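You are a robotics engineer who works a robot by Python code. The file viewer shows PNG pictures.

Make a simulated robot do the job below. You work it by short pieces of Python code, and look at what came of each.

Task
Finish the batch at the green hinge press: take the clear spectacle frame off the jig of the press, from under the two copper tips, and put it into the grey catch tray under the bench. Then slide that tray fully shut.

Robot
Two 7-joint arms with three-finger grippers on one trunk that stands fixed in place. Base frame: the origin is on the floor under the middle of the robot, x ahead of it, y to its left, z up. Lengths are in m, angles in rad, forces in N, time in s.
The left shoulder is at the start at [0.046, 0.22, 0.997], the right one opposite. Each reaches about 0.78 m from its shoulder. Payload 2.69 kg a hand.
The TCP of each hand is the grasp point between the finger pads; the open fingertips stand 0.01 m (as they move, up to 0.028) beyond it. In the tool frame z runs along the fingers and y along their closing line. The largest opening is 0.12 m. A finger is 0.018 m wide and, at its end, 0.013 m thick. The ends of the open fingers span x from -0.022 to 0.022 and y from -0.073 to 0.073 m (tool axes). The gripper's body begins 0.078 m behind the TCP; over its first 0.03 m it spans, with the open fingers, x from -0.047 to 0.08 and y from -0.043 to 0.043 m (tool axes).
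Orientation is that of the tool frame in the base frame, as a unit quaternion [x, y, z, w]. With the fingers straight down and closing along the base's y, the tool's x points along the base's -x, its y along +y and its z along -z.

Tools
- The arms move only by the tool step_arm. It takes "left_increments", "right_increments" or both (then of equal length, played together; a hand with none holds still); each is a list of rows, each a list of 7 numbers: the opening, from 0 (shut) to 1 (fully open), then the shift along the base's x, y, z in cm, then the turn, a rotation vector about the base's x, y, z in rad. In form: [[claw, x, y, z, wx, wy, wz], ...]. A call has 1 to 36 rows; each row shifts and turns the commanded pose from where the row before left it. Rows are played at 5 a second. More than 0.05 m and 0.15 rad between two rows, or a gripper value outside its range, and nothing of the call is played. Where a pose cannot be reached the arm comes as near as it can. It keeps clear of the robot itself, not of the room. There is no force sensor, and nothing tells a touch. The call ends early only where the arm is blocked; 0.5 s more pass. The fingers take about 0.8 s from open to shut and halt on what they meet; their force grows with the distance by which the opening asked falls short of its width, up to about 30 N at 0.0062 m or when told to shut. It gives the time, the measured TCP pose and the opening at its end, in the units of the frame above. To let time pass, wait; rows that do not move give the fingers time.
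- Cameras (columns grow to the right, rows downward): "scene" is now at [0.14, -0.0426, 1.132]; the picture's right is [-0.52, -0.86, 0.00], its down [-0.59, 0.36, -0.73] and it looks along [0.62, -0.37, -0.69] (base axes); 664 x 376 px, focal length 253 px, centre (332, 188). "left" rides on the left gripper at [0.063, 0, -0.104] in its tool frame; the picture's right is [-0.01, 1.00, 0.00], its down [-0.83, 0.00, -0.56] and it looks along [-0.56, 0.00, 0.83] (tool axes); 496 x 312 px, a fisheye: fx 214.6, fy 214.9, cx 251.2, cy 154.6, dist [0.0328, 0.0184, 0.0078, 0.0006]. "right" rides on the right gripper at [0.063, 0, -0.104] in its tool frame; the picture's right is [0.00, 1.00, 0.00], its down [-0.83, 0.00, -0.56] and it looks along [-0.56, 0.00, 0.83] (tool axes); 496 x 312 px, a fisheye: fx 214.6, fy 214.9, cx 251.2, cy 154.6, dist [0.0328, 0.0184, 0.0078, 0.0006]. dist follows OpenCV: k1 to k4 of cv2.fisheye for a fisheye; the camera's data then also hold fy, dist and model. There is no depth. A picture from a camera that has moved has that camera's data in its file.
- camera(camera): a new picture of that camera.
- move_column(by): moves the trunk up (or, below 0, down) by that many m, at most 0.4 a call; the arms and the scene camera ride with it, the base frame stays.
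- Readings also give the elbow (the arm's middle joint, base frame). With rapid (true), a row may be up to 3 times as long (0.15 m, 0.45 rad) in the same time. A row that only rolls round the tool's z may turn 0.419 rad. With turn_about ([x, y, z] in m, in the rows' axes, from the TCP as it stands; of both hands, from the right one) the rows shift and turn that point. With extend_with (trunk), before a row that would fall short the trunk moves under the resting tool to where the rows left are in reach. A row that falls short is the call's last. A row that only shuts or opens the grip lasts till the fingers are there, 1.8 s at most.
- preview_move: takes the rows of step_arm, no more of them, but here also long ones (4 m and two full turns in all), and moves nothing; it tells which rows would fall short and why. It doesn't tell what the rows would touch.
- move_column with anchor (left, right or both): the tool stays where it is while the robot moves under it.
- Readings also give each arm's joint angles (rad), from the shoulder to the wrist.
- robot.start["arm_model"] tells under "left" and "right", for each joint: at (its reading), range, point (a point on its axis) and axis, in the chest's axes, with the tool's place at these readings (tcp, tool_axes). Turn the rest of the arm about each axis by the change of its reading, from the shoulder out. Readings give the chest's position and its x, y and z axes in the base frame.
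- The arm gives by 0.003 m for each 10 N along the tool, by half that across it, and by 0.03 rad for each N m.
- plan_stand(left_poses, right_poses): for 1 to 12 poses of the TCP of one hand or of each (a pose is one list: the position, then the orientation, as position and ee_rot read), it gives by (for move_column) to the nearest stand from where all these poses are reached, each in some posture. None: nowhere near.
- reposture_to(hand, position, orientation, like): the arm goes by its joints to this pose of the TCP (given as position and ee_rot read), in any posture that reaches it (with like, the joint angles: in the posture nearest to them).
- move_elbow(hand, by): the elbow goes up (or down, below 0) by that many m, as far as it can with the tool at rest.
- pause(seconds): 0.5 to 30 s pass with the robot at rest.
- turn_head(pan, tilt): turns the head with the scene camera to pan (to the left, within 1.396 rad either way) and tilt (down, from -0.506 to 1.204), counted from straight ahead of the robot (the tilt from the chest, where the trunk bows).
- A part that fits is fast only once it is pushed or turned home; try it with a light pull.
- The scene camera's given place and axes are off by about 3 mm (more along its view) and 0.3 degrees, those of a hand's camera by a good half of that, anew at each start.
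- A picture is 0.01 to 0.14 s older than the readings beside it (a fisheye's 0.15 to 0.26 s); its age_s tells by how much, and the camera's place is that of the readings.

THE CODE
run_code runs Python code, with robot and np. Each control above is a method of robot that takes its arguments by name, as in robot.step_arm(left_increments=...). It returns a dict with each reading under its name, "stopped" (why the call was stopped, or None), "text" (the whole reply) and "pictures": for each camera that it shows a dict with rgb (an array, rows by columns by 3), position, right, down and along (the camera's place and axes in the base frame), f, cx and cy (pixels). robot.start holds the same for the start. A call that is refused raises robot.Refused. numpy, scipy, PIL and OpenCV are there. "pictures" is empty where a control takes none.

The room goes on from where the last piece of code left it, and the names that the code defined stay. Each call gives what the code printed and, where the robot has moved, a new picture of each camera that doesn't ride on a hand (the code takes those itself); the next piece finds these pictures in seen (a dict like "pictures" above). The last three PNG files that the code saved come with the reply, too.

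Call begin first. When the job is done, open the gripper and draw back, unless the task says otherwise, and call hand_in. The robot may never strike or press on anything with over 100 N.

Request:
begin()

```text
The code runs in /workdir/runs/start0.
time_s: 0.0
left_position: [0.2785, 0.0375, 1.1444]
left_ee_rot: [-0.002, 1.0, 0.0, 0.001]
left_gripper_width: 0.1201
left_joint angles: [2.96, 0.25, 1.616, 1.353, -0.644, -1.979, 1.335]
left_elbow: [0.2078, 0.2658, 1.2358]
right_position: [0.4093, -0.3429, 1.0528]
right_ee_rot: [0.0, 1.0, 0.001, 0.0]
right_gripper_width: 0.1198
right_joint angles: [2.96, -0.295, -1.026, 1.346, 0.651, -1.667, -0.829]
right_elbow: [0.2166, -0.1588, 1.2254]
trunk travel left (down, up): [-0.366, 0.072]
chest position: [0.0275, -0.0008, 1.0045]
chest axes: [[0.9165, -0.0002, -0.4001], [0.0002, 1.0, 0.0], [0.4001, -0.0001, 0.9165]]
head pan, tilt: [-0.543, 0.757]
at 0 s; pictures: scene
```

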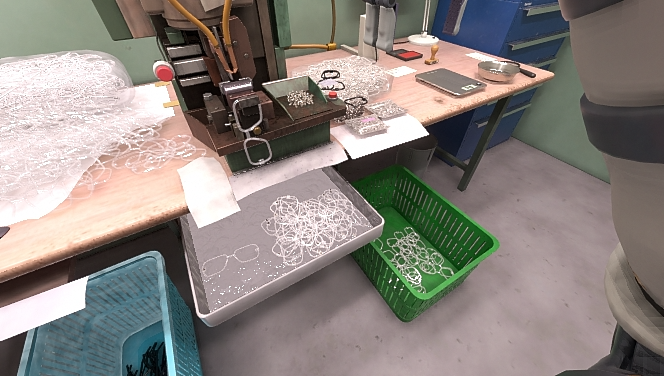

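```python
import numpy as np, cv2, json
from PIL import Image
s=robot.start
for k,v in s.items():
    if k!='pictures': print(k, v)
for k,v in s['pictures'].items():
    print(k,{a:b for a,b in v.items() if a!='rgb'})
p=s['pictures']['scene']
Image.fromarray(p['rgb']).resize((1992,1128),Image.LANCZOS).save('scene0.png')
l=robot.camera(camera='left'); r=robot.camera(camera='right')
print(l['text'])
for n,x in (('left',l),('right',r)):
    q=x['pictures'][n]; print({a:b for a,b in q.items() if a!='rgb'})
    Image.fromarray(q['rgb']).resize((992,624),Image.LANCZOS).save(n+'0.png')
```

```text
stopped None
text time_s: 0.0
left_position: [0.2785, 0.0375, 1.1444]
left_ee_rot: [-0.002, 1.0, 0.0, 0.001]
left_gripper_width: 0.1201
left_joint angles: [2.96, 0.25, 1.616, 1.353, -0.644, -1.979, 1.335]
left_elbow: [0.2078, 0.2658, 1.2358]
right_position: [0.4093, -0.3429, 1.0528]
right_ee_rot: [0.0, 1.0, 0.001, 0.0]
right_gripper_width: 0.1198
right_joint angles: [2.96, -0.295, -1.026, 1.346, 0.651, -1.667, -0.829]
right_elbow: [0.2166, -0.1588, 1.2254]
trunk travel left (down, up): [-0.366, 0.072]
chest position: [0.0275, -0.0008, 1.0045]
chest axes: [[0.9165, -0.0002, -0.4001], [0.0002, 1.0, 0.0], [0.4001, -0.0001, 0.9165]]
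head pan, tilt: [-0.543, 0.757]
time_s 0.0
left_position [0.2785, 0.0375, 1.1444]
left_ee_rot [-0.002, 1.0, 0.0, 0.001]
left_gripper_width 0.1201
left_joint angles [2.96, 0.25, 1.616, 1.353, -0.644, -1.979, 1.335]
left_elbow [0.2078, 0.2658, 1.2358]
right_position [0.4093, -0.3429, 1.0528]
right_ee_rot [0.0, 1.0, 0.001, 0.0]
right_gripper_width 0.1198
right_joint angles [2.96, -0.295, -1.026, 1.346, 0.651, -1.667, -0.829]
right_elbow [0.2166, -0.1588, 1.2254]
trunk travel left (down, up) [-0.366, 0.072]
chest position [0.0275, -0.0008, 1.0045]
chest axes [[0.9165, -0.0002, -0.4001], [0.0002, 1.0, 0.0], [0.4001, -0.0001, 0.9165]]
head pan, tilt [-0.543, 0.757]
arm_model {'left': {'at': [2.96008, 0.24941, 1.61617, 1.35298, -0.64333, -1.97851, 1.33518], 'range': [[-1.15192, 2.96706], [-0.40143, 2.56563], [-2.56563, 2.56563], [0.03491, 2.51327], [-2.86234, 2.86234], [-2.00713, 2.00713], [-3.00197, 3.00197]], 'point': [[0.02, 0.1542, 0.0], [0.02, 0.2202, 0.0], [0.0353, 0.2418, 0.0833], [0.071, 0.2647, 0.2847], [0.0791, 0.2007, 0.3482], [0.086, 0.0377, 0.4306], [0.1081, 0.0376, 0.3802]], 'axis': [[0.0, -1.0, 0.0], [-0.9836, 0.0, 0.1806], [-0.175, -0.2468, -0.9531], [0.9846, -0.0439, -0.1694], [-0.0378, 0.8919, -0.4506], [-0.8902, -0.2349, -0.3903], [-0.4017, 0.0011, 0.9158]], 'slides': [False, False, False, False, False, False, False], 'tcp': [0.1745, 0.0374, 0.2288], 'tool_axes': [[-0.9158, -0.0015, -0.4017], [-0.0009, 1.0, -0.0016], [0.4017, -0.0011, -0.9158]]}, 'right': {'at': [2.96008, -0.29409, -1.02678, 1.34565, 0.65048, -1.66644, -0.82833], 'range': [[-1.15192, 2.96706], [-0.40143, 2.56563], [-2.56563, 2.56563], [0.03491, 2.51327], [-2.86234, 2.86234], [-2.00713, 2.00713], [-3.00197, 3.00197]], 'point': [[0.02, -0.1542, 0.0], [0.02, -0.2202, 0.0], [0.0351, -0.1949, 0.0822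], [0.086, -0.159, 0.2784], [0.137, -0.2089, 0.3341], [0.2428, -0.343, 0.3993], [0.2648, -0.343, 0.3489]], 'axis': [[0.0, -1.0, 0.0], [0.9836, 0.0, -0.1806], [0.1728, 0.2899, 0.9413], [0.8145, 0.4954, -0.3021], [0.5785, -0.7335, 0.3569], [-0.6752, -0.6761, -0.295], [0.4003, 0.0, -0.9164]], 'slides': [False, False, False, False, False, False, False], 'tcp': [0.331, -0.343, 0.1974], 'tool_axes': [[-0.9164, 0.0001, -0.4003], [0.0001, 1.0, 0.0], [0.4003, 0.0, -0.9164]]}}
scene {'position': array([ 0.14  , -0.0426,  1.132 ]), 'right': array([-0.5164, -0.8563,  0.    ]), 'down': array([-0.5889,  0.3552, -0.726 ]), 'along': array([ 0.6217, -0.3749, -0.6877]), 'f': 252.9, 'cx': 332.0, 'cy': 188.0, 'age_s': 0.035}
right {'position': array([ 0.3452, -0.3439,  1.1576]), 'right': array([-4.9e-03,  1.0e+00,  2.0e-04]), 'down': array([0.8309, 0.004 , 0.5565]), 'along': array([ 0.5565,  0.0029, -0.8309]), 'f': 214.6, 'cx': 251.2, 'cy': 154.6, 'fy': 214.9, 'dist': array([0.0328, 0.0184, 0.0078, 0.0006]), 'model': 'fisheye', 'age_s': 0.216}
left {'position': array([0.2145, 0.0377, 1.2493]), 'right': array([ 0.0027,  1.    , -0.001 ]), 'down': array([ 0.8298, -0.0018,  0.5581]), 'along': array([ 0.5581, -0.0023, -0.8298]), 'f': 214.6, 'cx': 251.2, 'cy': 154.6, 'fy': 214.9, 'dist': array([0.0328, 0.0184, 0.0078, 0.0006]), 'model': 'fisheye', 'age_s': 0.178}
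taken
{'position': array([0.2145, 0.0377, 1.2493]), 'right': array([ 0.0027,  1.    , -0.001 ]), 'down': array([ 0.8298, -0.0018,  0.5581]), 'along': array([ 0.5581, -0.0023, -0.8298]), 'f': 214.6, 'cx': 251.2, 'cy': 154.6, 'fy': 214.9, 'dist': array([0.0328, 0.0184, 0.0078, 0.0006]), 'model': 'fisheye', 'age_s': 0.178}
{'position': array([ 0.3452, -0.3439,  1.1576]), 'right': array([-4.9e-03,  1.0e+00,  2.0e-04]), 'down': array([0.8309, 0.004 , 0.5565]), 'along': array([ 0.5565,  0.0029, -0.8309]), 'f': 214.6, 'cx': 251.2, 'cy': 154.6, 'fy': 214.9, 'dist': array([0.0328, 0.0184, 0.0078, 0.0006]), 'model': 'fisheye', 'age_s': 0.216}
at 0 s; pictures: scene0.png, left0.png, right0.png
```

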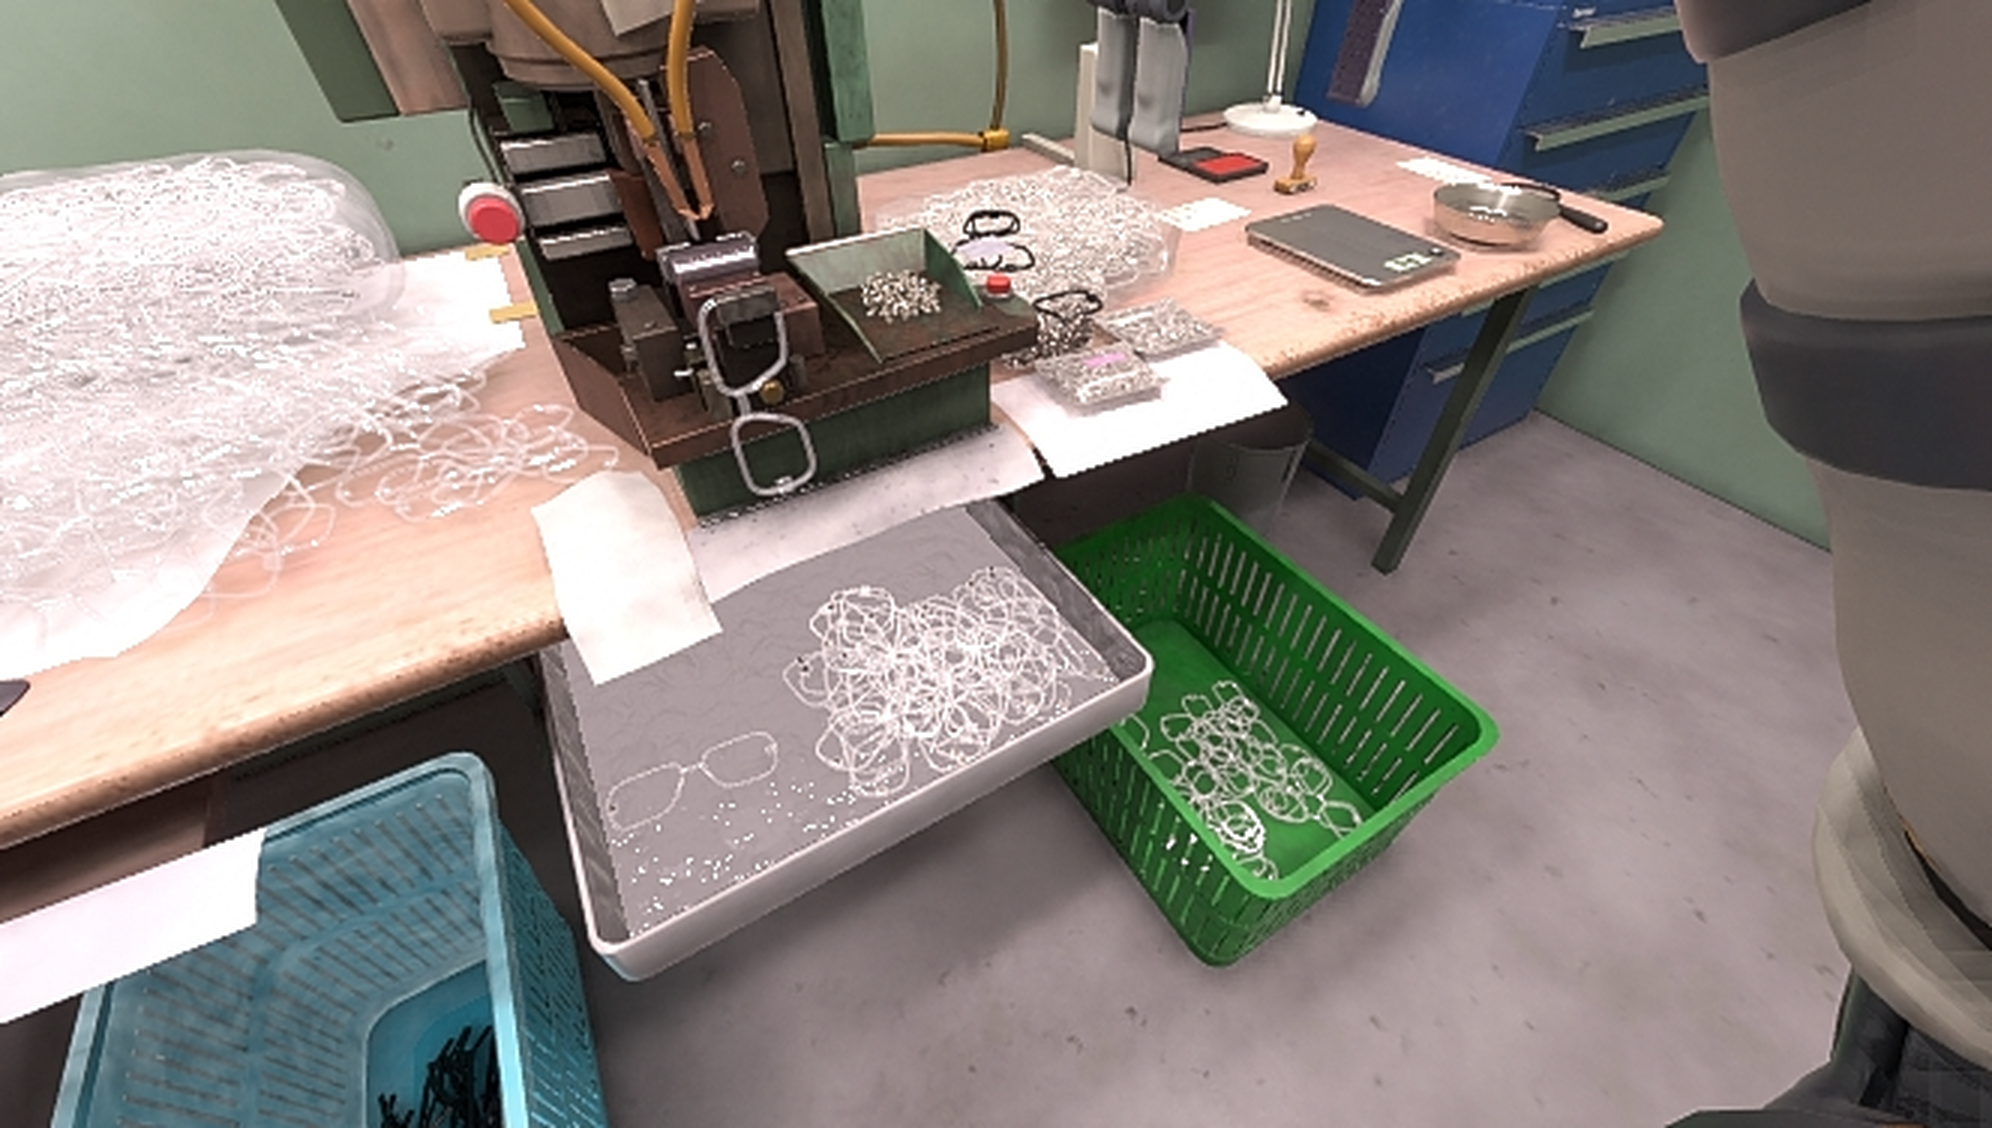

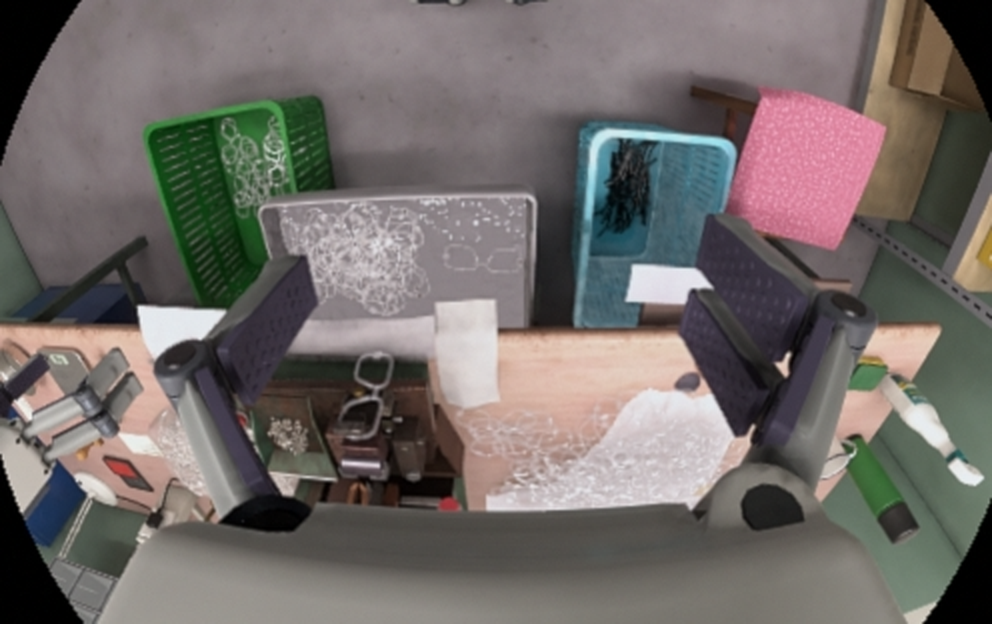

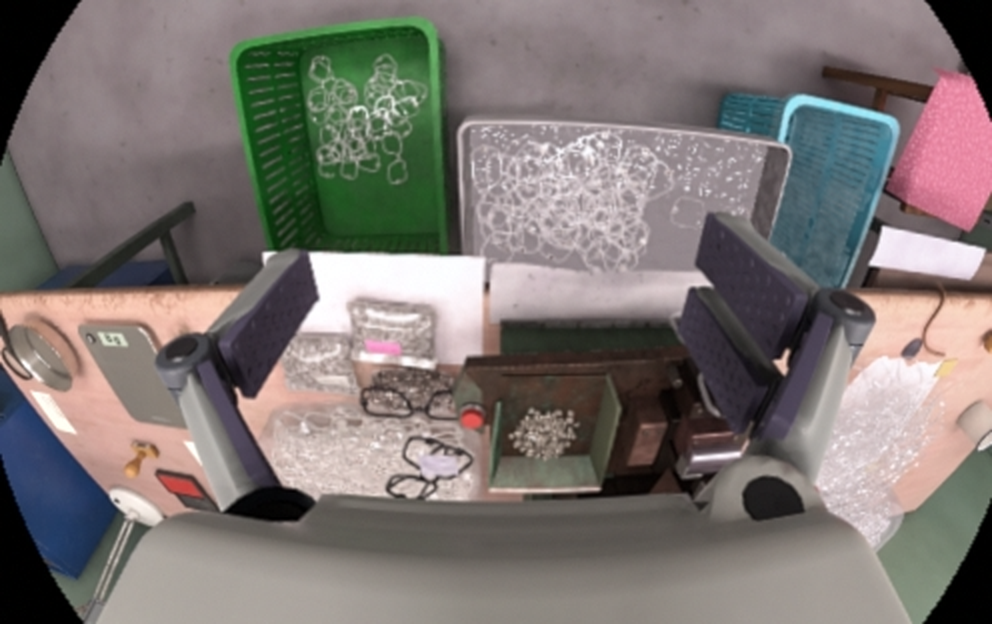

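```python
from scipy.spatial.transform import Rotation as Rot
def ray(c,u,v):
    if c.get('model')=='fisheye':
        K=np.array([[c['f'],0,c['cx']],[0,c['fy'],c['cy']],[0,0,1.]])
        xd=(u-c['cx'])/c['f']; yd=(v-c['cy'])/c['fy']; rd=np.hypot(xd,yd); th=rd; k=c['dist']
        for i in range(20):
            fv=th*(1+k[0]*th**2+k[1]*th**4+k[2]*th**6+k[3]*th**8)-rd
            dv=1+3*k[0]*th**2+5*k[1]*th**4+7*k[2]*th**6+9*k[3]*th**8
            th-=fv/dv
        s_=np.sin(th)/max(rd,1e-9); d=np.array([xd*s_,yd*s_,np.cos(th)])
    else:
        d=np.array([(u-c['cx'])/c['f'],(v-c['cy'])/c['f'],1.])
    w=d[0]*np.array(c['right'])+d[1]*np.array(c['down'])+d[2]*np.array(c['along'])
    return np.array(c['position'],float), w/np.linalg.norm(w)
def proj(c,P):
    d=np.array(P,float)-np.array(c['position']); x,y,z=d@c['right'],d@c['down'],d@c['along']
    if c.get('model')=='fisheye':
        r=np.hypot(x,y); th=np.arctan2(r,z); k=c['dist']
        rd=th*(1+k[0]*th**2+k[1]*th**4+k[2]*th**6+k[3]*th**8)
        return np.array([c['cx']+c['f']*rd*x/max(r,1e-9), c['cy']+c['fy']*rd*y/max(r,1e-9)])
    return np.array([c['cx']+c['f']*x/z,c['cy']+c['f']*y/z])
def tri(obs):
    A=np.zeros((3,3));b=np.zeros(3)
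    for c,u,v in obs:
        o,d=ray(c,u,v); M=np.eye(3)-np.outer(d,d); A+=M;b+=M@o
    P=np.linalg.solve(A,b)
    return P,[np.round(proj(c,P)-[u,v],1) for c,u,v in obs]
def onz(c,u,v,z):
    o,d=ray(c,u,v); return o+d*(z-o[2])/d[2]
def crop(c,u0,v0,u1,v1,sc,name,marks=(),grid=10):
    im=cv2.resize(c['rgb'][v0:v1,u0:u1],None,fx=sc,fy=sc,interpolation=cv2.INTER_CUBIC).copy()
    if grid:
        for u in range((u0//grid+1)*grid,u1,grid):
            x=int((u-u0+.5)*sc); cv2.line(im,(x,0),(x,8),(255,255,0),1)
            if u%(2*grid)==0: cv2.putText(im,str(u),(x-14,22),0,.45,(255,255,0),1)
        for v in range((v0//grid+1)*grid,v1,grid):
            y=int((v-v0+.5)*sc); cv2.line(im,(0,y),(8,y),(255,255,0),1)
            if v%(2*grid)==0: cv2.putText(im,str(v),(10,y+5),0,.45,(255,255,0),1)
    for m in marks:
        q=proj(c,m) if len(m)==3 else m
        cv2.circle(im,(int((q[0]-u0+.5)*sc),int((q[1]-v0+.5)*sc)),3,(0,255,0),-1)
    Image.fromarray(im).save(name)
S0=s['pictures']['scene']; L0=l['pictures']['left']; R0=r['pictures']['right']
crop(S0,190,50,310,180,8,'a.png')
crop(L0,140,160,240,260,9,'b.png')
```

```text
at 0 s; pictures: a.png, b.png
```

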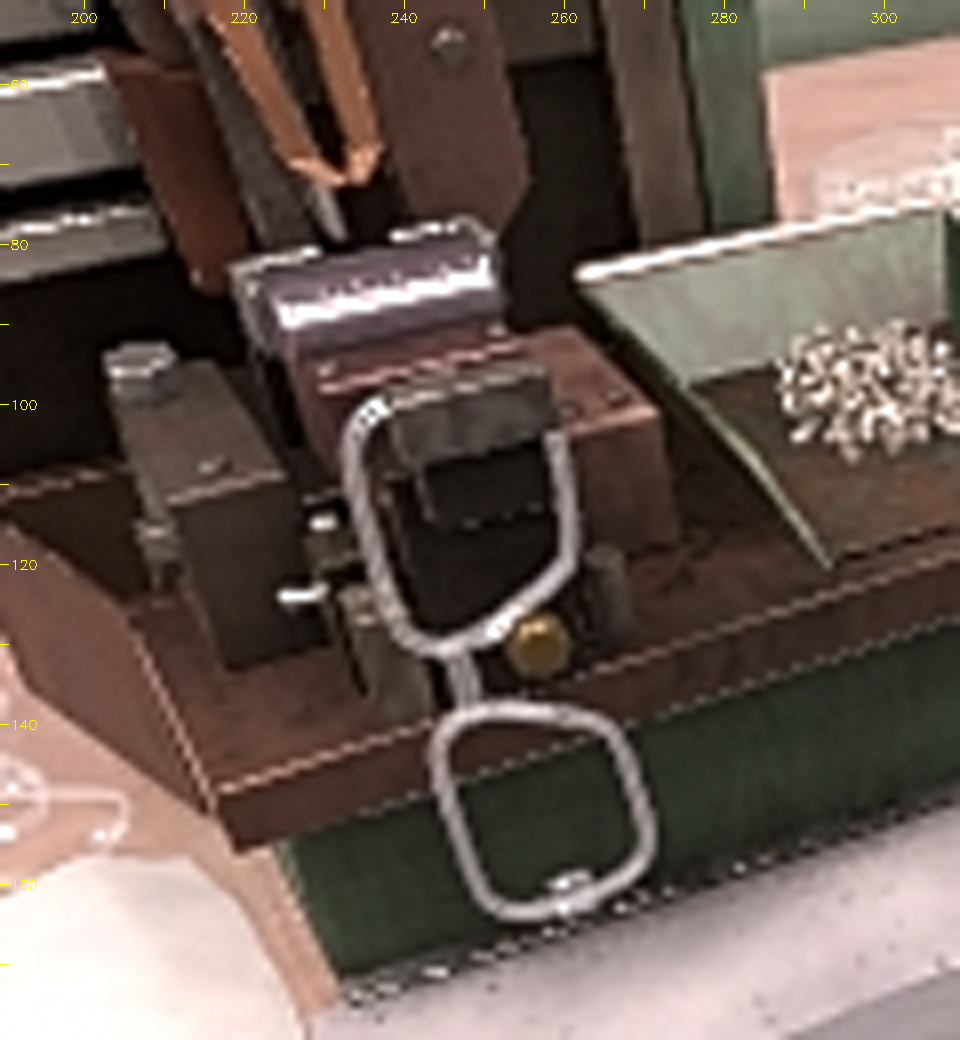

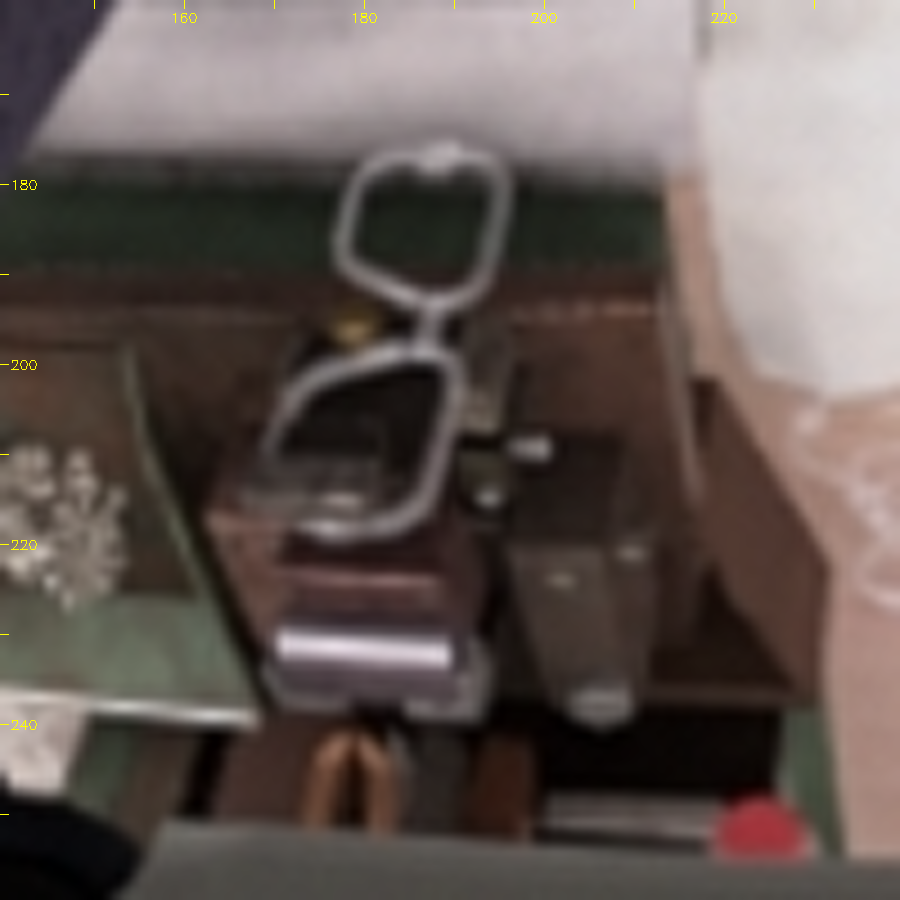

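```python
pts={'bottom hinge':[(S0,260.5,161.5),(L0,188,177)],
'bridge':[(S0,247.5,134),(L0,187,195.5)],
'brass':[(S0,257,130),(L0,179,196)],
'copper tips':[(S0,232,72),(L0,178.5,241)],
'estop':[(S0,164,72),(L0,224,252.5)],
'top left':[(S0,235,102),(L0,186,217)],
'redbtn':[(S0,332.5,94.5),(R0,235.5,208.5)],
'tray FL':[(S0,203,315),(L0,265,97),(R0,393,74)],
'tray FR':[(S0,383,221),(L0,132,102),(R0,231,62)],
'pressL corner':[(S0,217,149),(L0,213,193.5)],
}
for k,o in pts.items():
    P,e=tri(o); print(k,P.round(4),e)
```

```text
bottom hinge [ 0.5864 -0.1363  0.8045] [array([ 0.8, -1. ]), array([ 0.9, -0.4])]
bridge [ 0.5927 -0.1252  0.8711] [array([ 0.7, -0.7]), array([ 0.7, -0.3])]
brass [ 0.5911 -0.1449  0.8751] [array([ 0.8, -0.9]), array([ 0.9, -0.4])]
copper tips [ 0.6571 -0.1389  0.9664] [array([ 1. , -1.2]), array([ 1. , -0.5])]
estop [ 0.6867 -0.0297  0.9755] [array([ 0.4, -0.4]), array([ 0.3, -0.2])]
top left [ 0.6088 -0.1195  0.9294] [array([ 0., -0.]), array([0., 0.])]
redbtn [ 0.6831 -0.3737  0.8581] [array([0.7, 0.7]), array([0.6, 1. ])]
tray FL [0.4404 0.0802 0.5863] [array([1.4, 1.9]), array([-0.2,  0.8]), array([0.7, 0.7])]
tray FR [ 0.4419 -0.3929  0.5817] [array([1.2, 2.3]), array([-1. ,  1.3]), array([1.3, 1. ])]
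pressL corner [ 0.6048 -0.0629  0.8499] [array([ 0.2, -0.2]), array([ 0.2, -0.1])]
at 0 s; pictures: none, as the robot has not moved
```

```python
r1=robot.turn_head(pan=-0.2,tilt=0.3); S1=r1['pictures']['scene'] if r1['pictures'] else robot.camera(camera='scene')['pictures']['scene']
Image.fromarray(S1['rgb']).resize((1660,940),Image.LANCZOS).save('a.png')
print(r1['text'])
r2=robot.turn_head(pan=-0.2,tilt=0.7); S2=r2['pictures']['scene']
Image.fromarray(S2['rgb']).resize((1660,940),Image.LANCZOS).save('b.png')
print({a:b for a,b in S2.items() if a!='rgb'})
```

```text
time_s: 1.3
left_position: [0.2785, 0.0375, 1.1444]
left_ee_rot: [-0.002, 1.0, 0.0, 0.001]
left_gripper_width: 0.1201
left_joint angles: [2.96, 0.25, 1.616, 1.353, -0.644, -1.979, 1.335]
left_elbow: [0.2078, 0.2658, 1.2358]
right_position: [0.4094, -0.3429, 1.0528]
right_ee_rot: [0.0, 1.0, 0.001, 0.0]
right_gripper_width: 0.1198
right_joint angles: [2.96, -0.295, -1.026, 1.346, 0.651, -1.667, -0.829]
right_elbow: [0.2166, -0.1588, 1.2254]
trunk travel left (down, up): [-0.366, 0.072]
chest position: [0.0275, -0.0008, 1.0045]
chest axes: [[0.9165, 0.0, -0.4001], [0.0, 1.0, 0.0], [0.4001, 0.0, 0.9165]]
head pan, tilt: [-0.199, 0.3]
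Traceback (most recent call last):
  File "code4", line 5, in <module>
    r2=robot.turn_head(pan=-0.2,tilt=0.7); S2=r2['pictures']['scene']
                                              ~~~~~~~~~~~~~~^^^^^^^^^
KeyError: 'scene'
at 2 s; pictures: scene, a.png
```

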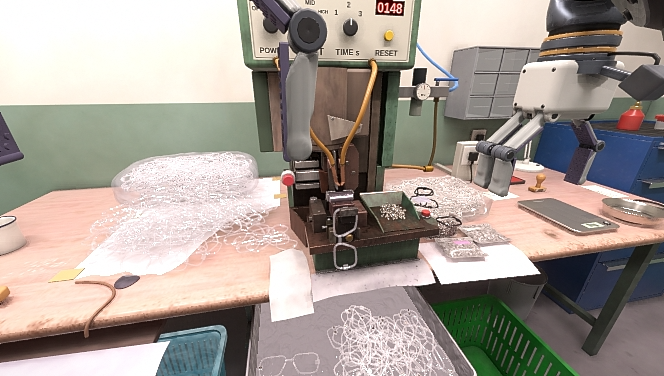

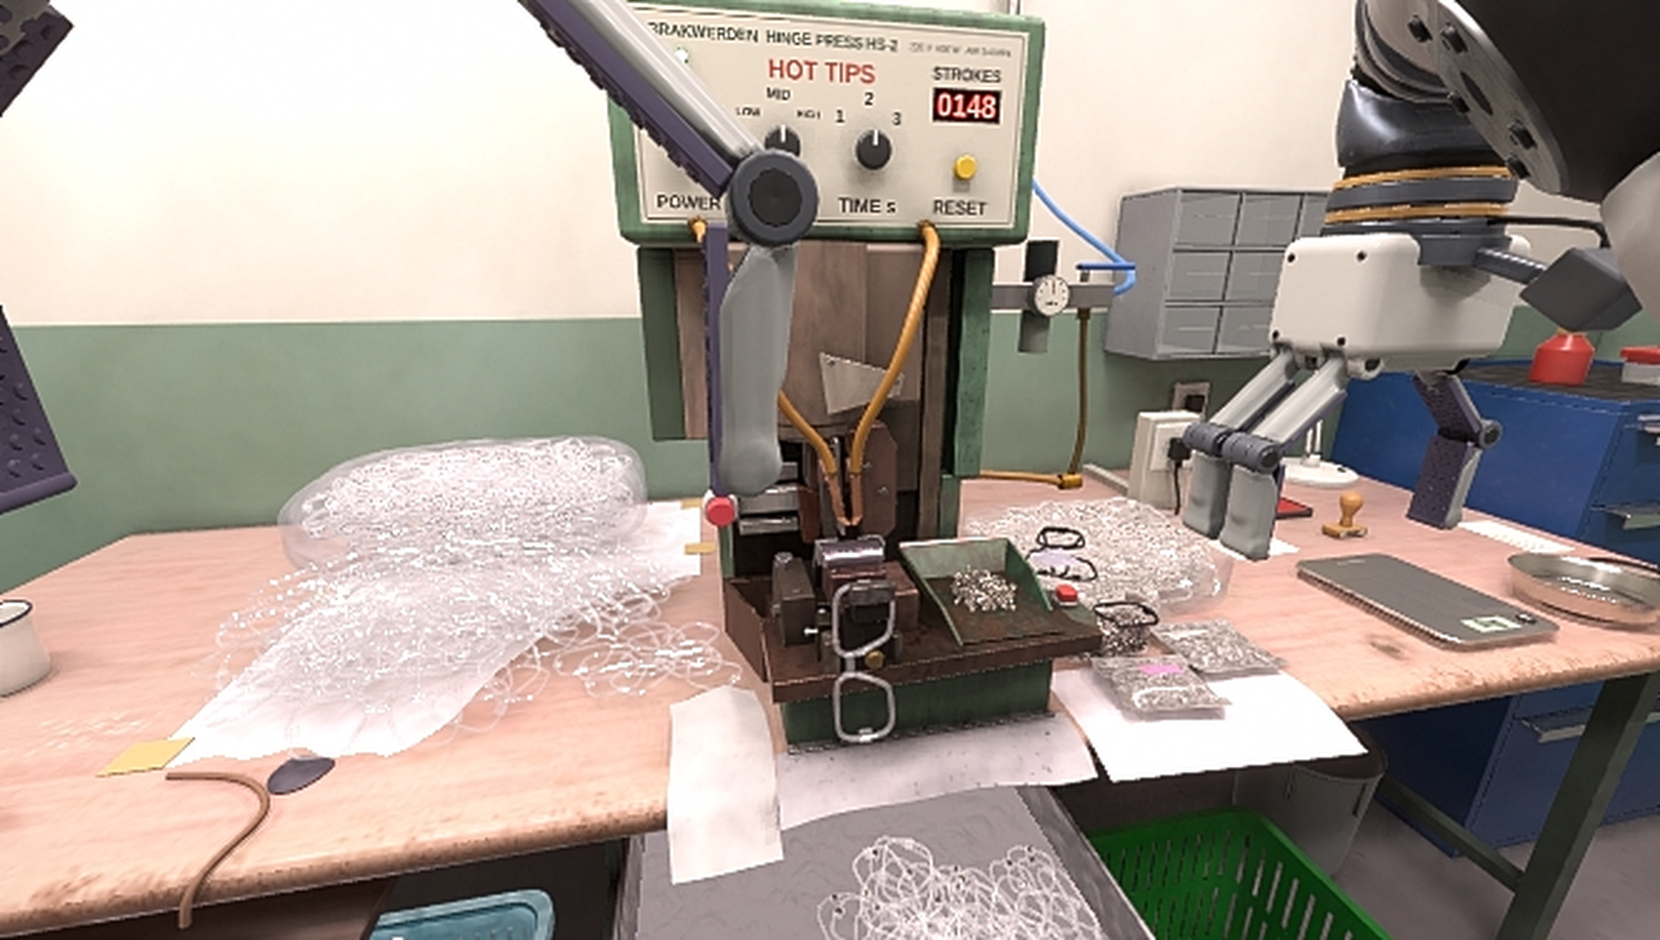

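```python
AM=robot.start['arm_model']
state={}
def upd(r):
    for k,v in r.items():
        if k not in('pictures','text','stopped'): state[k]=v
    return r
upd(r1); 
def cam(n):
    x=robot.camera(camera=n); upd(x); return x['pictures'][n]
def pose(h): return np.array(state[h+'_position']),Rot.from_quat(state[h+'_ee_rot'])
def fk(h,q):
    m=AM[h]; T=np.eye(4); pts=[]
    for i in range(7):
        a=np.array(m['axis'][i]);a/=np.linalg.norm(a); p=np.array(m['point'][i])
        pts.append(T[:3,:3]@p+T[:3,3])
        R=Rot.from_rotvec(a*(q[i]-m['at'][i])).as_matrix(); A=np.eye(4);A[:3,:3]=R;A[:3,3]=p-R@p; T=T@A
    C=np.array(state['chest axes']).T; c=np.array(state['chest position'])
    P=c+C@(T[:3,:3]@np.array(m['tcp'])+T[:3,3]); R=C@T[:3,:3]@np.array(m['tool_axes']).T
    return P,R,[c+C@x for x in pts]
print(fk('right',state['right_joint angles'])[:2])
def mkrows(h,P,R,g,ds=0.03,dr=0.1,start=None):
    p0,R0_=start if start else pose(h); d=np.array(P)-p0; w=(R*R0_.inv()).as_rotvec()
    n=int(max(1,np.ceil(np.linalg.norm(d)/ds),np.ceil(np.linalg.norm(w)/dr)))
    return [[float(g)]+list(map(float,d/n*100))+list(map(float,w/n)) for i in range(n)]
def Rpitch(deg):  # 0: fingers down, 90: fingers along +x (camera underneath)
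    return Rot.from_euler('y',-deg,degrees=True)*Rot.from_quat([0,1,0,0])
for P,a in (((0.42,-0.14,0.92),60),((0.5,-0.14,0.85),90),((0.57,-0.14,0.83),90),((0.57,-0.14,0.83),75)):
    rows=mkrows('right',P,Rpitch(a),1)
    print(P,a,len(rows)); print(robot.preview_move(right_increments=rows)['text'])
S2=cam('scene')
```

```text
(array([ 0.40992853, -0.34320528,  1.05284025]), array([[-1.00003945e+00, -1.54467752e-03, -2.54522343e-04],
       [-1.53645309e-03,  9.99998629e-01,  6.44118379e-04],
       [ 2.53532428e-04,  6.04487790e-04, -1.00004042e+00]]))
(0.42, -0.14, 0.92) 60 11
right hand would fall short: row 2, 3, 4, 5, 6, 7, 8, 9, 10, 11 (row 2: joint 1, 2 at its end (1 is at the shoulder); short by 0.022 m and 0.105 rad; the last pose is in reach with the trunk moved by -0.1 m; with extend_with the robot looks for a place from which the rows are in reach)
(0.5, -0.14, 0.85) 90 16
right hand would fall short: row 2, 3, 4, 5, 6, 7, 8, 9, 10, 11, 12, 13, 14, 15, 16 (row 2: joint 1, 2 at its end (1 is at the shoulder); short by 0.013 m and 0.07 rad; another posture of the arm reaches the last pose; with extend_with the robot looks for a place from which the rows are in reach)
(0.57, -0.14, 0.83) 90 16
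right hand would fall short: row 2, 3, 4, 5, 6, 7, 8, 9, 10, 11, 12, 13, 14, 15, 16 (row 2: joint 1, 2 at its end (1 is at the shoulder); short by 0.011 m and 0.052 rad; another posture of the arm reaches the last pose; with extend_with the robot looks for a place from which the rows are in reach)
(0.57, -0.14, 0.83) 75 14
right hand would fall short: row 2, 3, 4, 5, 6, 7, 8, 9, 10, 11, 12, 13, 14 (row 2: joint 1, 2 at its end (1 is at the shoulder); short by 0.011 m and 0.035 rad; another posture of the arm reaches the last pose; with extend_with the robot looks for a place from which the rows are in reach)
at 2 s; pictures: scene
```

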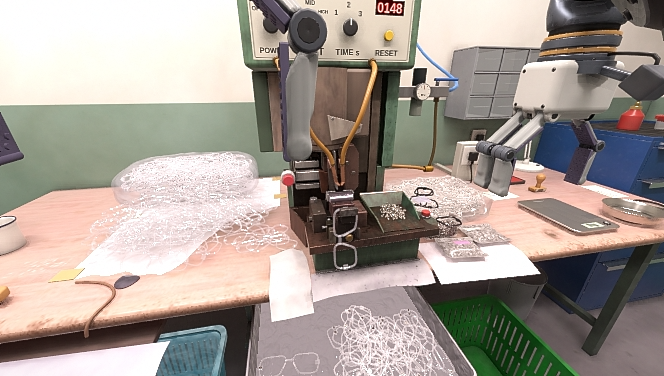

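```python
from scipy.optimize import least_squares
def ik(h,P,R,q0,wmid=0.01):
    rg=np.array(AM[h]['range']); mid=rg.mean(1); half=(rg[:,1]-rg[:,0])/2; Rm=R.as_matrix()
    def f(q):
        p,r,_=fk(h,q)
        return np.r_[(p-P)*10,Rot.from_matrix(r@Rm.T).as_rotvec()*2,wmid*((q-mid)/half)**3]
    x=least_squares(f,np.clip(q0,rg[:,0]+.01,rg[:,1]-.01),bounds=(rg[:,0],rg[:,1]),max_nfev=60)
    e=f(x.x); return x.x,np.linalg.norm(e[:3])/10,np.linalg.norm(e[3:6])/2,np.min(np.minimum(x.x-rg[:,0],rg[:,1]-x.x))
def sols(h,P,R,n=12,seed=0):
    rg=np.array(AM[h]['range']); g=np.random.default_rng(seed); out=[]
    for i in range(n):
        q,ep,er,m=ik(h,np.array(P),R,g.uniform(rg[:,0],rg[:,1]),0.05)
        if ep<.003 and er<.02 and not any(np.abs(q-o).max()<.3 for o in out):
            out.append(q); print('  ',q.round(2),'margin',round(m,2),'elbow',fk(h,q)[2][3].round(2),'wrist',fk(h,q)[2][5].round(2))
    return out
def Rtop(deg): return Rpitch(deg)*Rot.from_euler('z',180,degrees=True)
for P,a in (((0.45,-0.14,0.88),80),((0.57,-0.14,0.83),85)):
    print(P,a,'cam under'); sols('right',P,Rpitch(a),8)
    print(P,a,'cam top'); sols('right',P,Rtop(a),8)
```

```text
(0.45, -0.14, 0.88) 80 cam under
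(0.45, -0.14, 0.88) 80 cam top
(0.57, -0.14, 0.83) 85 cam under
   [ 2.52 -0.38  0.03  2.01 -2.82 -1.37 -3.  ] margin 0.0 elbow [ 0.29 -0.11  1.11] wrist [ 0.35 -0.14  0.85]
   [ 1.71  0.7   1.36  2.01 -0.33  1.36 -1.33] margin 0.5 elbow [ 0.28 -0.39  0.93] wrist [ 0.35 -0.14  0.85]
(0.57, -0.14, 0.83) 85 cam top
   [ 1.57  0.72  1.53  2.01 -0.37  1.32  1.7 ] margin 0.5 elbow [ 0.26 -0.39  0.9 ] wrist [ 0.35 -0.14  0.85]
   [ 2.52 -0.26  0.11  2.01 -2.86 -1.4   0.01] margin 0.0 elbow [ 0.3  -0.14  1.12] wrist [ 0.35 -0.14  0.85]
   [ 2.52 -0.38  0.03  2.01  0.32  1.37 -3.  ] margin 0.0 elbow [ 0.29 -0.11  1.11] wrist [ 0.35 -0.14  0.85]
at 2 s; pictures: none, as the robot has not moved
```

```python
qt=np.array([1.57,0.72,1.53,2.01,-0.37,1.32,1.7]); qu=np.array([1.71,0.7,1.36,2.01,-0.33,1.36,-1.33])
for nm,Rf,q0 in (('top',Rtop,qt),('under',Rpitch,qu)):
  for P,a in (((0.5,-0.14,0.83),90),((0.46,-0.14,0.83),90),((0.46,-0.14,0.86),70),((0.42,-0.14,0.86),60),((0.5,-0.14,0.86),70),((0.45,-0.3,0.9),45),((0.45,-0.3,0.95),0),((0.5,-0.03,0.7),30),((0.5,-0.03,0.6),20),((0.5,-0.03,0.6),0)):
    q,ep,er,m=ik('right',np.array(P),Rf(a),q0,0.05); print(nm,P,a,q.round(2),round(ep,4),round(er,3),round(m,2),fk('right',q)[2][3].round(2))
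```

```text
top (0.5, -0.14, 0.83) 90 [ 1.27  0.77  1.68  2.23 -0.65  1.43  1.58] 0.0001 0.0 0.28 [ 0.22 -0.4   0.85]
top (0.46, -0.14, 0.83) 90 [ 1.1   0.78  1.75  2.35 -0.75  1.48  1.48] 0.0001 0.001 0.16 [ 0.19 -0.41  0.83]
top (0.46, -0.14, 0.86) 70 [1.95 0.78 1.31 2.5  0.13 1.68 1.77] 0.0003 0.0 0.01 [ 0.27 -0.41  0.98]
top (0.42, -0.14, 0.86) 60 [2.29 0.65 1.17 2.51 0.61 1.64 1.97] 0.018 0.061 0.0 [ 0.29 -0.38  1.06]
top (0.5, -0.14, 0.86) 70 [1.95 0.78 1.34 2.36 0.16 1.54 1.73] 0.0002 0.0 0.16 [ 0.27 -0.41  0.98]
top (0.45, -0.3, 0.9) 45 [2.2  1.4  1.59 2.36 1.11 1.27 1.03] 0.0001 0.001 0.16 [ 0.12 -0.5   1.01]
top (0.45, -0.3, 0.95) 0 [2.57 0.88 1.29 1.51 1.93 1.78 0.61] 0.0001 0.0 0.23 [ 0.22 -0.43  1.11]
top (0.5, -0.03, 0.7) 30 [1.99 0.28 1.2  1.73 0.96 1.2  1.67] 0.0 0.0 0.68 [ 0.33 -0.28  0.99]
top (0.5, -0.03, 0.6) 20 [1.77 0.2  1.2  1.4  1.03 1.06 1.45] 0.0 0.0 0.6 [ 0.33 -0.25  0.92]
top (0.5, -0.03, 0.6) 0 [1.75 0.07 1.29 0.96 1.54 1.19 0.93] 0.0 0.0 0.47 [ 0.33 -0.21  0.92]
under (0.5, -0.14, 0.83) 90 [ 1.34  0.77  1.59  2.23 -0.63  1.47 -1.52] 0.0001 0.0 0.28 [ 0.23 -0.4   0.86]
under (0.46, -0.14, 0.83) 90 [ 1.16  0.79  1.69  2.35 -0.74  1.51 -1.63] 0.0001 0.001 0.16 [ 0.2  -0.41  0.83]
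under (0.46, -0.14, 0.86) 70 [ 2.16  0.72  1.1   2.5   0.19  1.65 -1.2 ] 0.0003 0.0 0.01 [ 0.28 -0.39  1.03]
under (0.42, -0.14, 0.86) 60 [ 2.38  0.61  1.08  2.51  0.63  1.59 -1.1 ] 0.018 0.061 0.0 [ 0.28 -0.37  1.08]
under (0.5, -0.14, 0.86) 70 [ 2.11  0.74  1.18  2.36  0.19  1.52 -1.29] 0.0002 0.0 0.16 [ 0.28 -0.4   1.01]
under (0.45, -0.3, 0.9) 45 [ 2.21  1.4   1.58  2.36  1.11  1.26 -2.11] 0.0001 0.0 0.16 [ 0.12 -0.5   1.01]
under (0.45, -0.3, 0.95) 0 [ 2.54  0.89  1.34  1.51  1.91  1.8  -2.52] 0.0001 0.001 0.21 [ 0.22 -0.43  1.1 ]
under (0.5, -0.03, 0.7) 30 [ 2.05  0.25  1.13  1.73  0.99  1.15 -1.44] 0.0 0.0 0.66 [ 0.33 -0.27  1.  ]
under (0.5, -0.03, 0.6) 20 [ 1.82  0.18  1.12  1.4   1.08  1.01 -1.66] 0.0 0.0 0.58 [ 0.33 -0.25  0.94]
under (0.5, -0.03, 0.6) 0 [ 1.75  0.07  1.28  0.96  1.55  1.19 -2.21] 0.0001 0.0 0.47 [ 0.33 -0.21  0.92]
at 2 s; pictures: none, as the robot has not moved
```

```python
def handpts(P,R):
    L=[(0,0.075,0.02),(0,-0.075,0.02),(0.11,0,-0.1),(0.1,0,-0.15),(-0.05,0,-0.09)]
    return np.array([P+R@np.array(x) for x in L])
def path(h,qa,qb,n=10):
    for t in np.linspace(0,1,n+1):
        q=np.array(qa)*(1-t)+np.array(qb)*t; P,R,pts=fk(h,q); H=handpts(P,R)
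        print(round(t,2),'tcp',P.round(2),'z',R[:,2].round(2),'elb',pts[3].round(2),'wr',pts[5].round(2),'maxx',H[:,0].max().round(2),'minz',H[:,2].min().round(2))
qc=np.array(state['right_joint angles'])
Pm=np.array([0.42,-0.42,0.95]); 
for Rf,q0 in((Rtop,qt),(Rpitch,qu)):
    q,ep,er,m=ik('right',Pm,Rot.from_euler('z',-10,degrees=True)*Rf(70),q0,0.05); print(q.round(2),ep,er,m); path('right',qc,q)
robot.turn_head(pan=-1.2,tilt=0.4); c=cam('scene'); Image.fromarray(c['rgb']).resize((1328,752),Image.LANCZOS).save('a.png')
robot.turn_head(pan=1.0,tilt=0.4); c=cam('scene'); Image.fromarray(c['rgb']).resize((1328,752),Image.LANCZOS).save('b.png')
robot.turn_head(pan=-0.2,tilt=0.55)
```

```text
[2.09 1.91 1.62 2.47 0.68 0.87 1.08] 0.00020896793457631776 0.000724590991829765 0.039128178436028005
0.0 tcp [ 0.41 -0.34  1.05] z [-0.  0. -1.] elb [ 0.22 -0.16  1.23] wr [ 0.41 -0.34  1.27] maxx 0.46 minz 1.03
0.1 tcp [ 0.43 -0.35  0.93] z [-0.03  0.21 -0.98] elb [ 0.25 -0.22  1.21] wr [ 0.44 -0.4   1.15] maxx 0.48 minz 0.9
0.2 tcp [ 0.43 -0.32  0.83] z [-0.02  0.4  -0.91] elb [ 0.26 -0.28  1.19] wr [ 0.44 -0.41  1.03] maxx 0.48 minz 0.78
0.3 tcp [ 0.43 -0.26  0.76] z [ 0.03  0.57 -0.82] elb [ 0.27 -0.33  1.15] wr [ 0.42 -0.39  0.94] maxx 0.47 minz 0.71
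0.4 tcp [ 0.43 -0.21  0.73] z [ 0.13  0.68 -0.72] elb [ 0.26 -0.38  1.12] wr [ 0.4  -0.36  0.89] maxx 0.49 minz 0.68
0.5 tcp [ 0.44 -0.16  0.74] z [ 0.27  0.74 -0.61] elb [ 0.24 -0.43  1.08] wr [ 0.38 -0.33  0.87] maxx 0.51 minz 0.69
0.6 tcp [ 0.46 -0.15  0.77] z [ 0.45  0.73 -0.52] elb [ 0.2  -0.46  1.05] wr [ 0.36 -0.31  0.88] maxx 0.53 minz 0.73
0.7 tcp [ 0.48 -0.18  0.81] z [ 0.63  0.63 -0.45] elb [ 0.16 -0.49  1.02] wr [ 0.34 -0.32  0.91] maxx 0.55 minz 0.78
0.8 tcp [ 0.49 -0.24  0.86] z [ 0.8   0.44 -0.41] elb [ 0.1  -0.51  1.  ] wr [ 0.31 -0.34  0.95] maxx 0.54 minz 0.84
0.9 tcp [ 0.47 -0.33  0.91] z [ 0.91  0.17 -0.38] elb [ 0.04 -0.51  0.99] wr [ 0.27 -0.37  0.99] maxx 0.5 minz 0.89
1.0 tcp [ 0.42 -0.42  0.95] z [ 0.93 -0.16 -0.34] elb [-0.02 -0.51  0.99] wr [ 0.22 -0.38  1.03] maxx 0.45 minz 0.93
[ 2.    1.91  1.69  2.47  0.67  0.85 -2.03] 0.0002030612180588645 0.0005664860186537793 0.03895594855490758
0.0 tcp [ 0.41 -0.34  1.05] z [-0.  0. -1.] elb [ 0.22 -0.16  1.23] wr [ 0.41 -0.34  1.27] maxx 0.46 minz 1.03
0.1 tcp [ 0.43 -0.35  0.93] z [-0.04  0.21 -0.98] elb [ 0.25 -0.22  1.21] wr [ 0.44 -0.39  1.14] maxx 0.49 minz 0.89
0.2 tcp [ 0.43 -0.31  0.82] z [-0.05  0.41 -0.91] elb [ 0.27 -0.28  1.18] wr [ 0.44 -0.4   1.02] maxx 0.48 minz 0.77
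0.3 tcp [ 0.42 -0.25  0.75] z [ 0.    0.58 -0.81] elb [ 0.27 -0.33  1.15] wr [ 0.42 -0.38  0.93] maxx 0.47 minz 0.69
0.4 tcp [ 0.42 -0.19  0.72] z [ 0.1  0.7 -0.7] elb [ 0.26 -0.38  1.11] wr [ 0.4  -0.35  0.88] maxx 0.46 minz 0.66
0.5 tcp [ 0.43 -0.15  0.73] z [ 0.24  0.76 -0.6 ] elb [ 0.24 -0.42  1.07] wr [ 0.38 -0.32  0.86] maxx 0.46 minz 0.67
0.6 tcp [ 0.45 -0.14  0.76] z [ 0.43  0.75 -0.51] elb [ 0.21 -0.46  1.04] wr [ 0.36 -0.31  0.88] maxx 0.49 minz 0.71
0.7 tcp [ 0.47 -0.17  0.81] z [ 0.62  0.65 -0.44] elb [ 0.16 -0.49  1.01] wr [ 0.34 -0.32  0.91] maxx 0.51 minz 0.76
0.8 tcp [ 0.48 -0.24  0.86] z [ 0.79  0.45 -0.41] elb [ 0.1  -0.51  1.  ] wr [ 0.31 -0.34  0.95] maxx 0.52 minz 0.81
0.9 tcp [ 0.47 -0.33  0.9 ] z [ 0.91  0.17 -0.38] elb [ 0.04 -0.51  0.99] wr [ 0.27 -0.37  0.99] maxx 0.49 minz 0.84
1.0 tcp [ 0.42 -0.42  0.95] z [ 0.93 -0.16 -0.34] elb [-0.02 -0.51  1.  ] wr [ 0.22 -0.38  1.03] maxx 0.45 minz 0.88
at 8 s; pictures: scene, a.png, b.png
```

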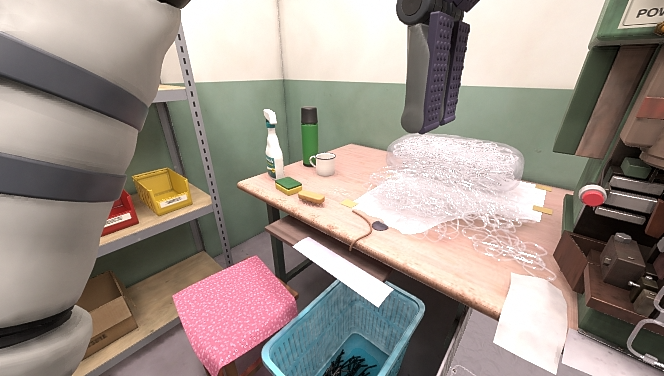

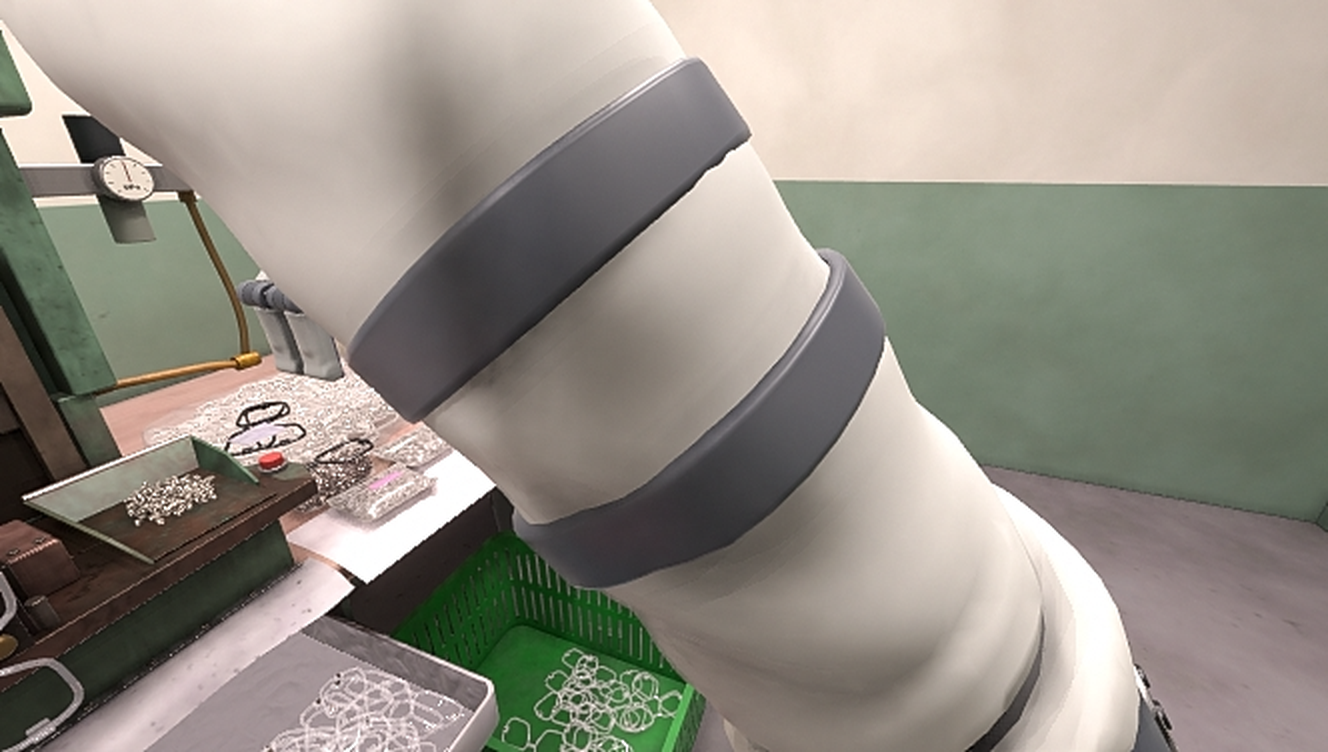

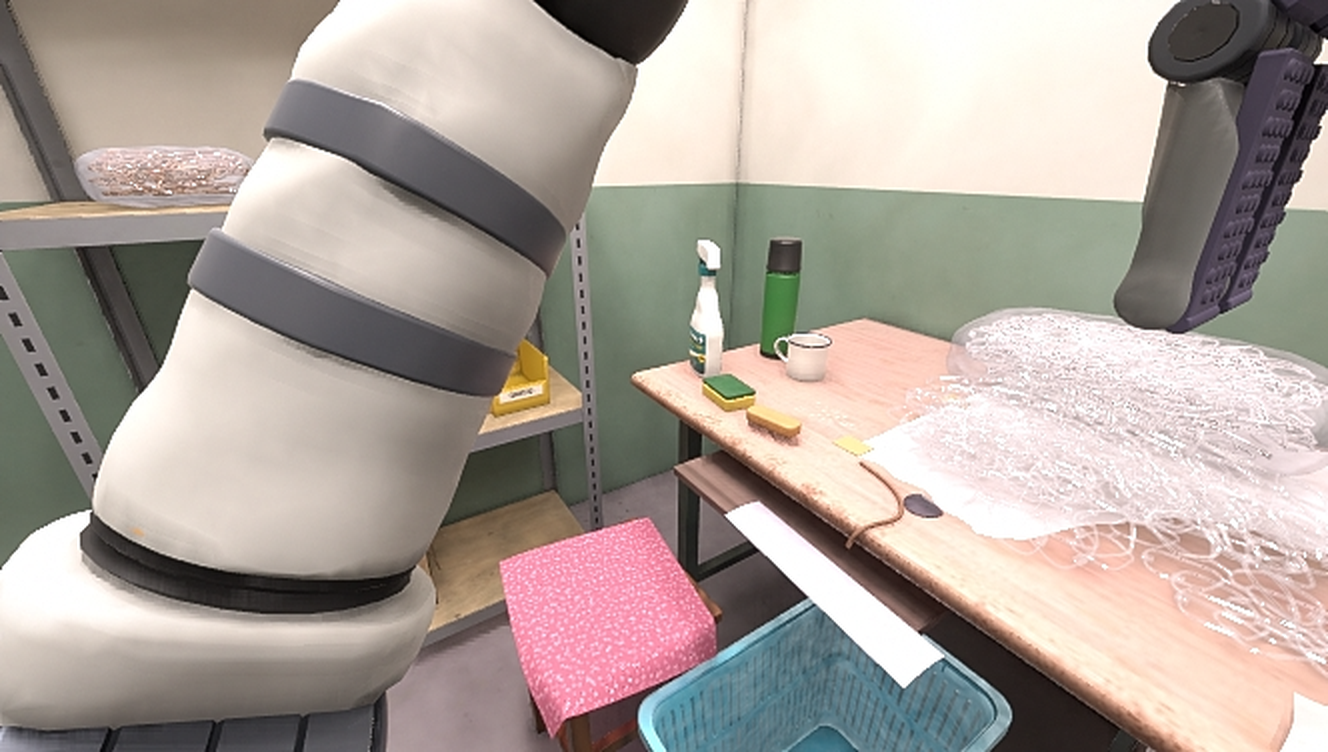

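```python
x=robot.pause(seconds=0.5); upd(x); print(x['text'],x['stopped'])
c=cam('scene'); print({a:b for a,b in c.items() if a!='rgb'})
print({a:b for a,b in seen['scene'].items() if a!='rgb'})
print({a:b for a,b in S2.items() if a!='rgb'})
print({a:b for a,b in S1.items() if a!='rgb'})
```

```text
time_s: 8.8
left_position: [0.2785, 0.0375, 1.1444]
left_ee_rot: [-0.002, 1.0, 0.0, 0.001]
left_gripper_width: 0.1201
left_joint angles: [2.96, 0.25, 1.616, 1.353, -0.644, -1.979, 1.335]
left_elbow: [0.2078, 0.2658, 1.2358]
right_position: [0.4094, -0.3429, 1.0528]
right_ee_rot: [0.0, 1.0, 0.001, 0.0]
right_gripper_width: 0.1198
right_joint angles: [2.96, -0.295, -1.026, 1.346, 0.651, -1.667, -0.829]
right_elbow: [0.2166, -0.1588, 1.2254]
trunk travel left (down, up): [-0.366, 0.072]
chest position: [0.0276, -0.0008, 1.0045]
chest axes: [[0.9165, 0.0, -0.4001], [0.0, 1.0, 0.0], [0.4001, 0.0, 0.9165]]
head pan, tilt: [0.707, 0.438] None
{'position': array([0.1394, 0.0598, 1.1602]), 'right': array([ 0.6488, -0.761 ,  0.    ]), 'down': array([-0.3227, -0.2752, -0.9056]), 'along': array([ 0.6891,  0.5876, -0.4241]), 'f': 252.9, 'cx': 332.0, 'cy': 188.0, 'age_s': 0.016}
{'position': array([0.1394, 0.0598, 1.1602]), 'right': array([ 0.6489, -0.7609,  0.    ]), 'down': array([-0.3227, -0.2752, -0.9056]), 'along': array([ 0.6891,  0.5877, -0.4241]), 'f': 252.9, 'cx': 332.0, 'cy': 188.0, 'age_s': 0.041}
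{'position': array([ 0.1603, -0.0184,  1.1652]), 'right': array([-0.1981, -0.9802,  0.    ]), 'down': array([-0.3675,  0.0743, -0.927 ]), 'along': array([ 0.9087, -0.1837, -0.375 ]), 'f': 252.9, 'cx': 332.0, 'cy': 188.0, 'age_s': 0.028}
{'position': array([ 0.1608, -0.0185,  1.173 ]), 'right': array([-0.1982, -0.9802,  0.    ]), 'down': array([-0.2897,  0.0586, -0.9553]), 'along': array([ 0.9364, -0.1893, -0.2956]), 'f': 252.9, 'cx': 332.0, 'cy': 188.0, 'age_s': 0.039}
at 9 s; pictures: scene
```

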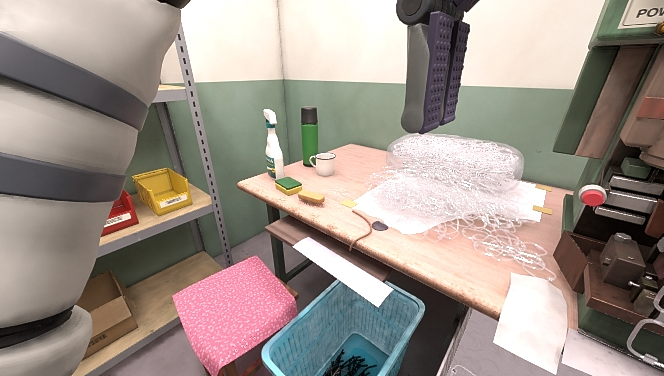

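```python
print(r2['text'][-300:], r2['stopped'])
for P in ((0.36,0.25,1.08),(0.38,0.3,1.06),(0.35,0.2,1.12)):
    rows=mkrows('left',P,Rpitch(0),1); print(P,robot.preview_move(left_increments=rows)['text'])
```

```text
, -0.295, -1.026, 1.346, 0.651, -1.667, -0.829]
right_elbow: [0.2166, -0.1588, 1.2254]
trunk travel left (down, up): [-0.366, 0.072]
chest position: [0.0276, -0.0008, 1.0045]
chest axes: [[0.9164, 0.0, -0.4002], [0.0, 1.0, 0.0], [0.4002, 0.0, 0.9164]]
head pan, tilt: [-0.199, 0.384]
cut short: leg 1 None
(0.36, 0.25, 1.08) every row is in reach
(0.38, 0.3, 1.06) every row is in reach
(0.35, 0.2, 1.12) left hand would fall short: row 5, 6 (row 5: joint 1, 6 at its end (1 is at the shoulder); short by 0.011 m and 0.0 rad; another posture of the arm reaches the last pose; with extend_with the robot looks for a place from which the rows are in reach)
at 9 s; pictures: scene
```

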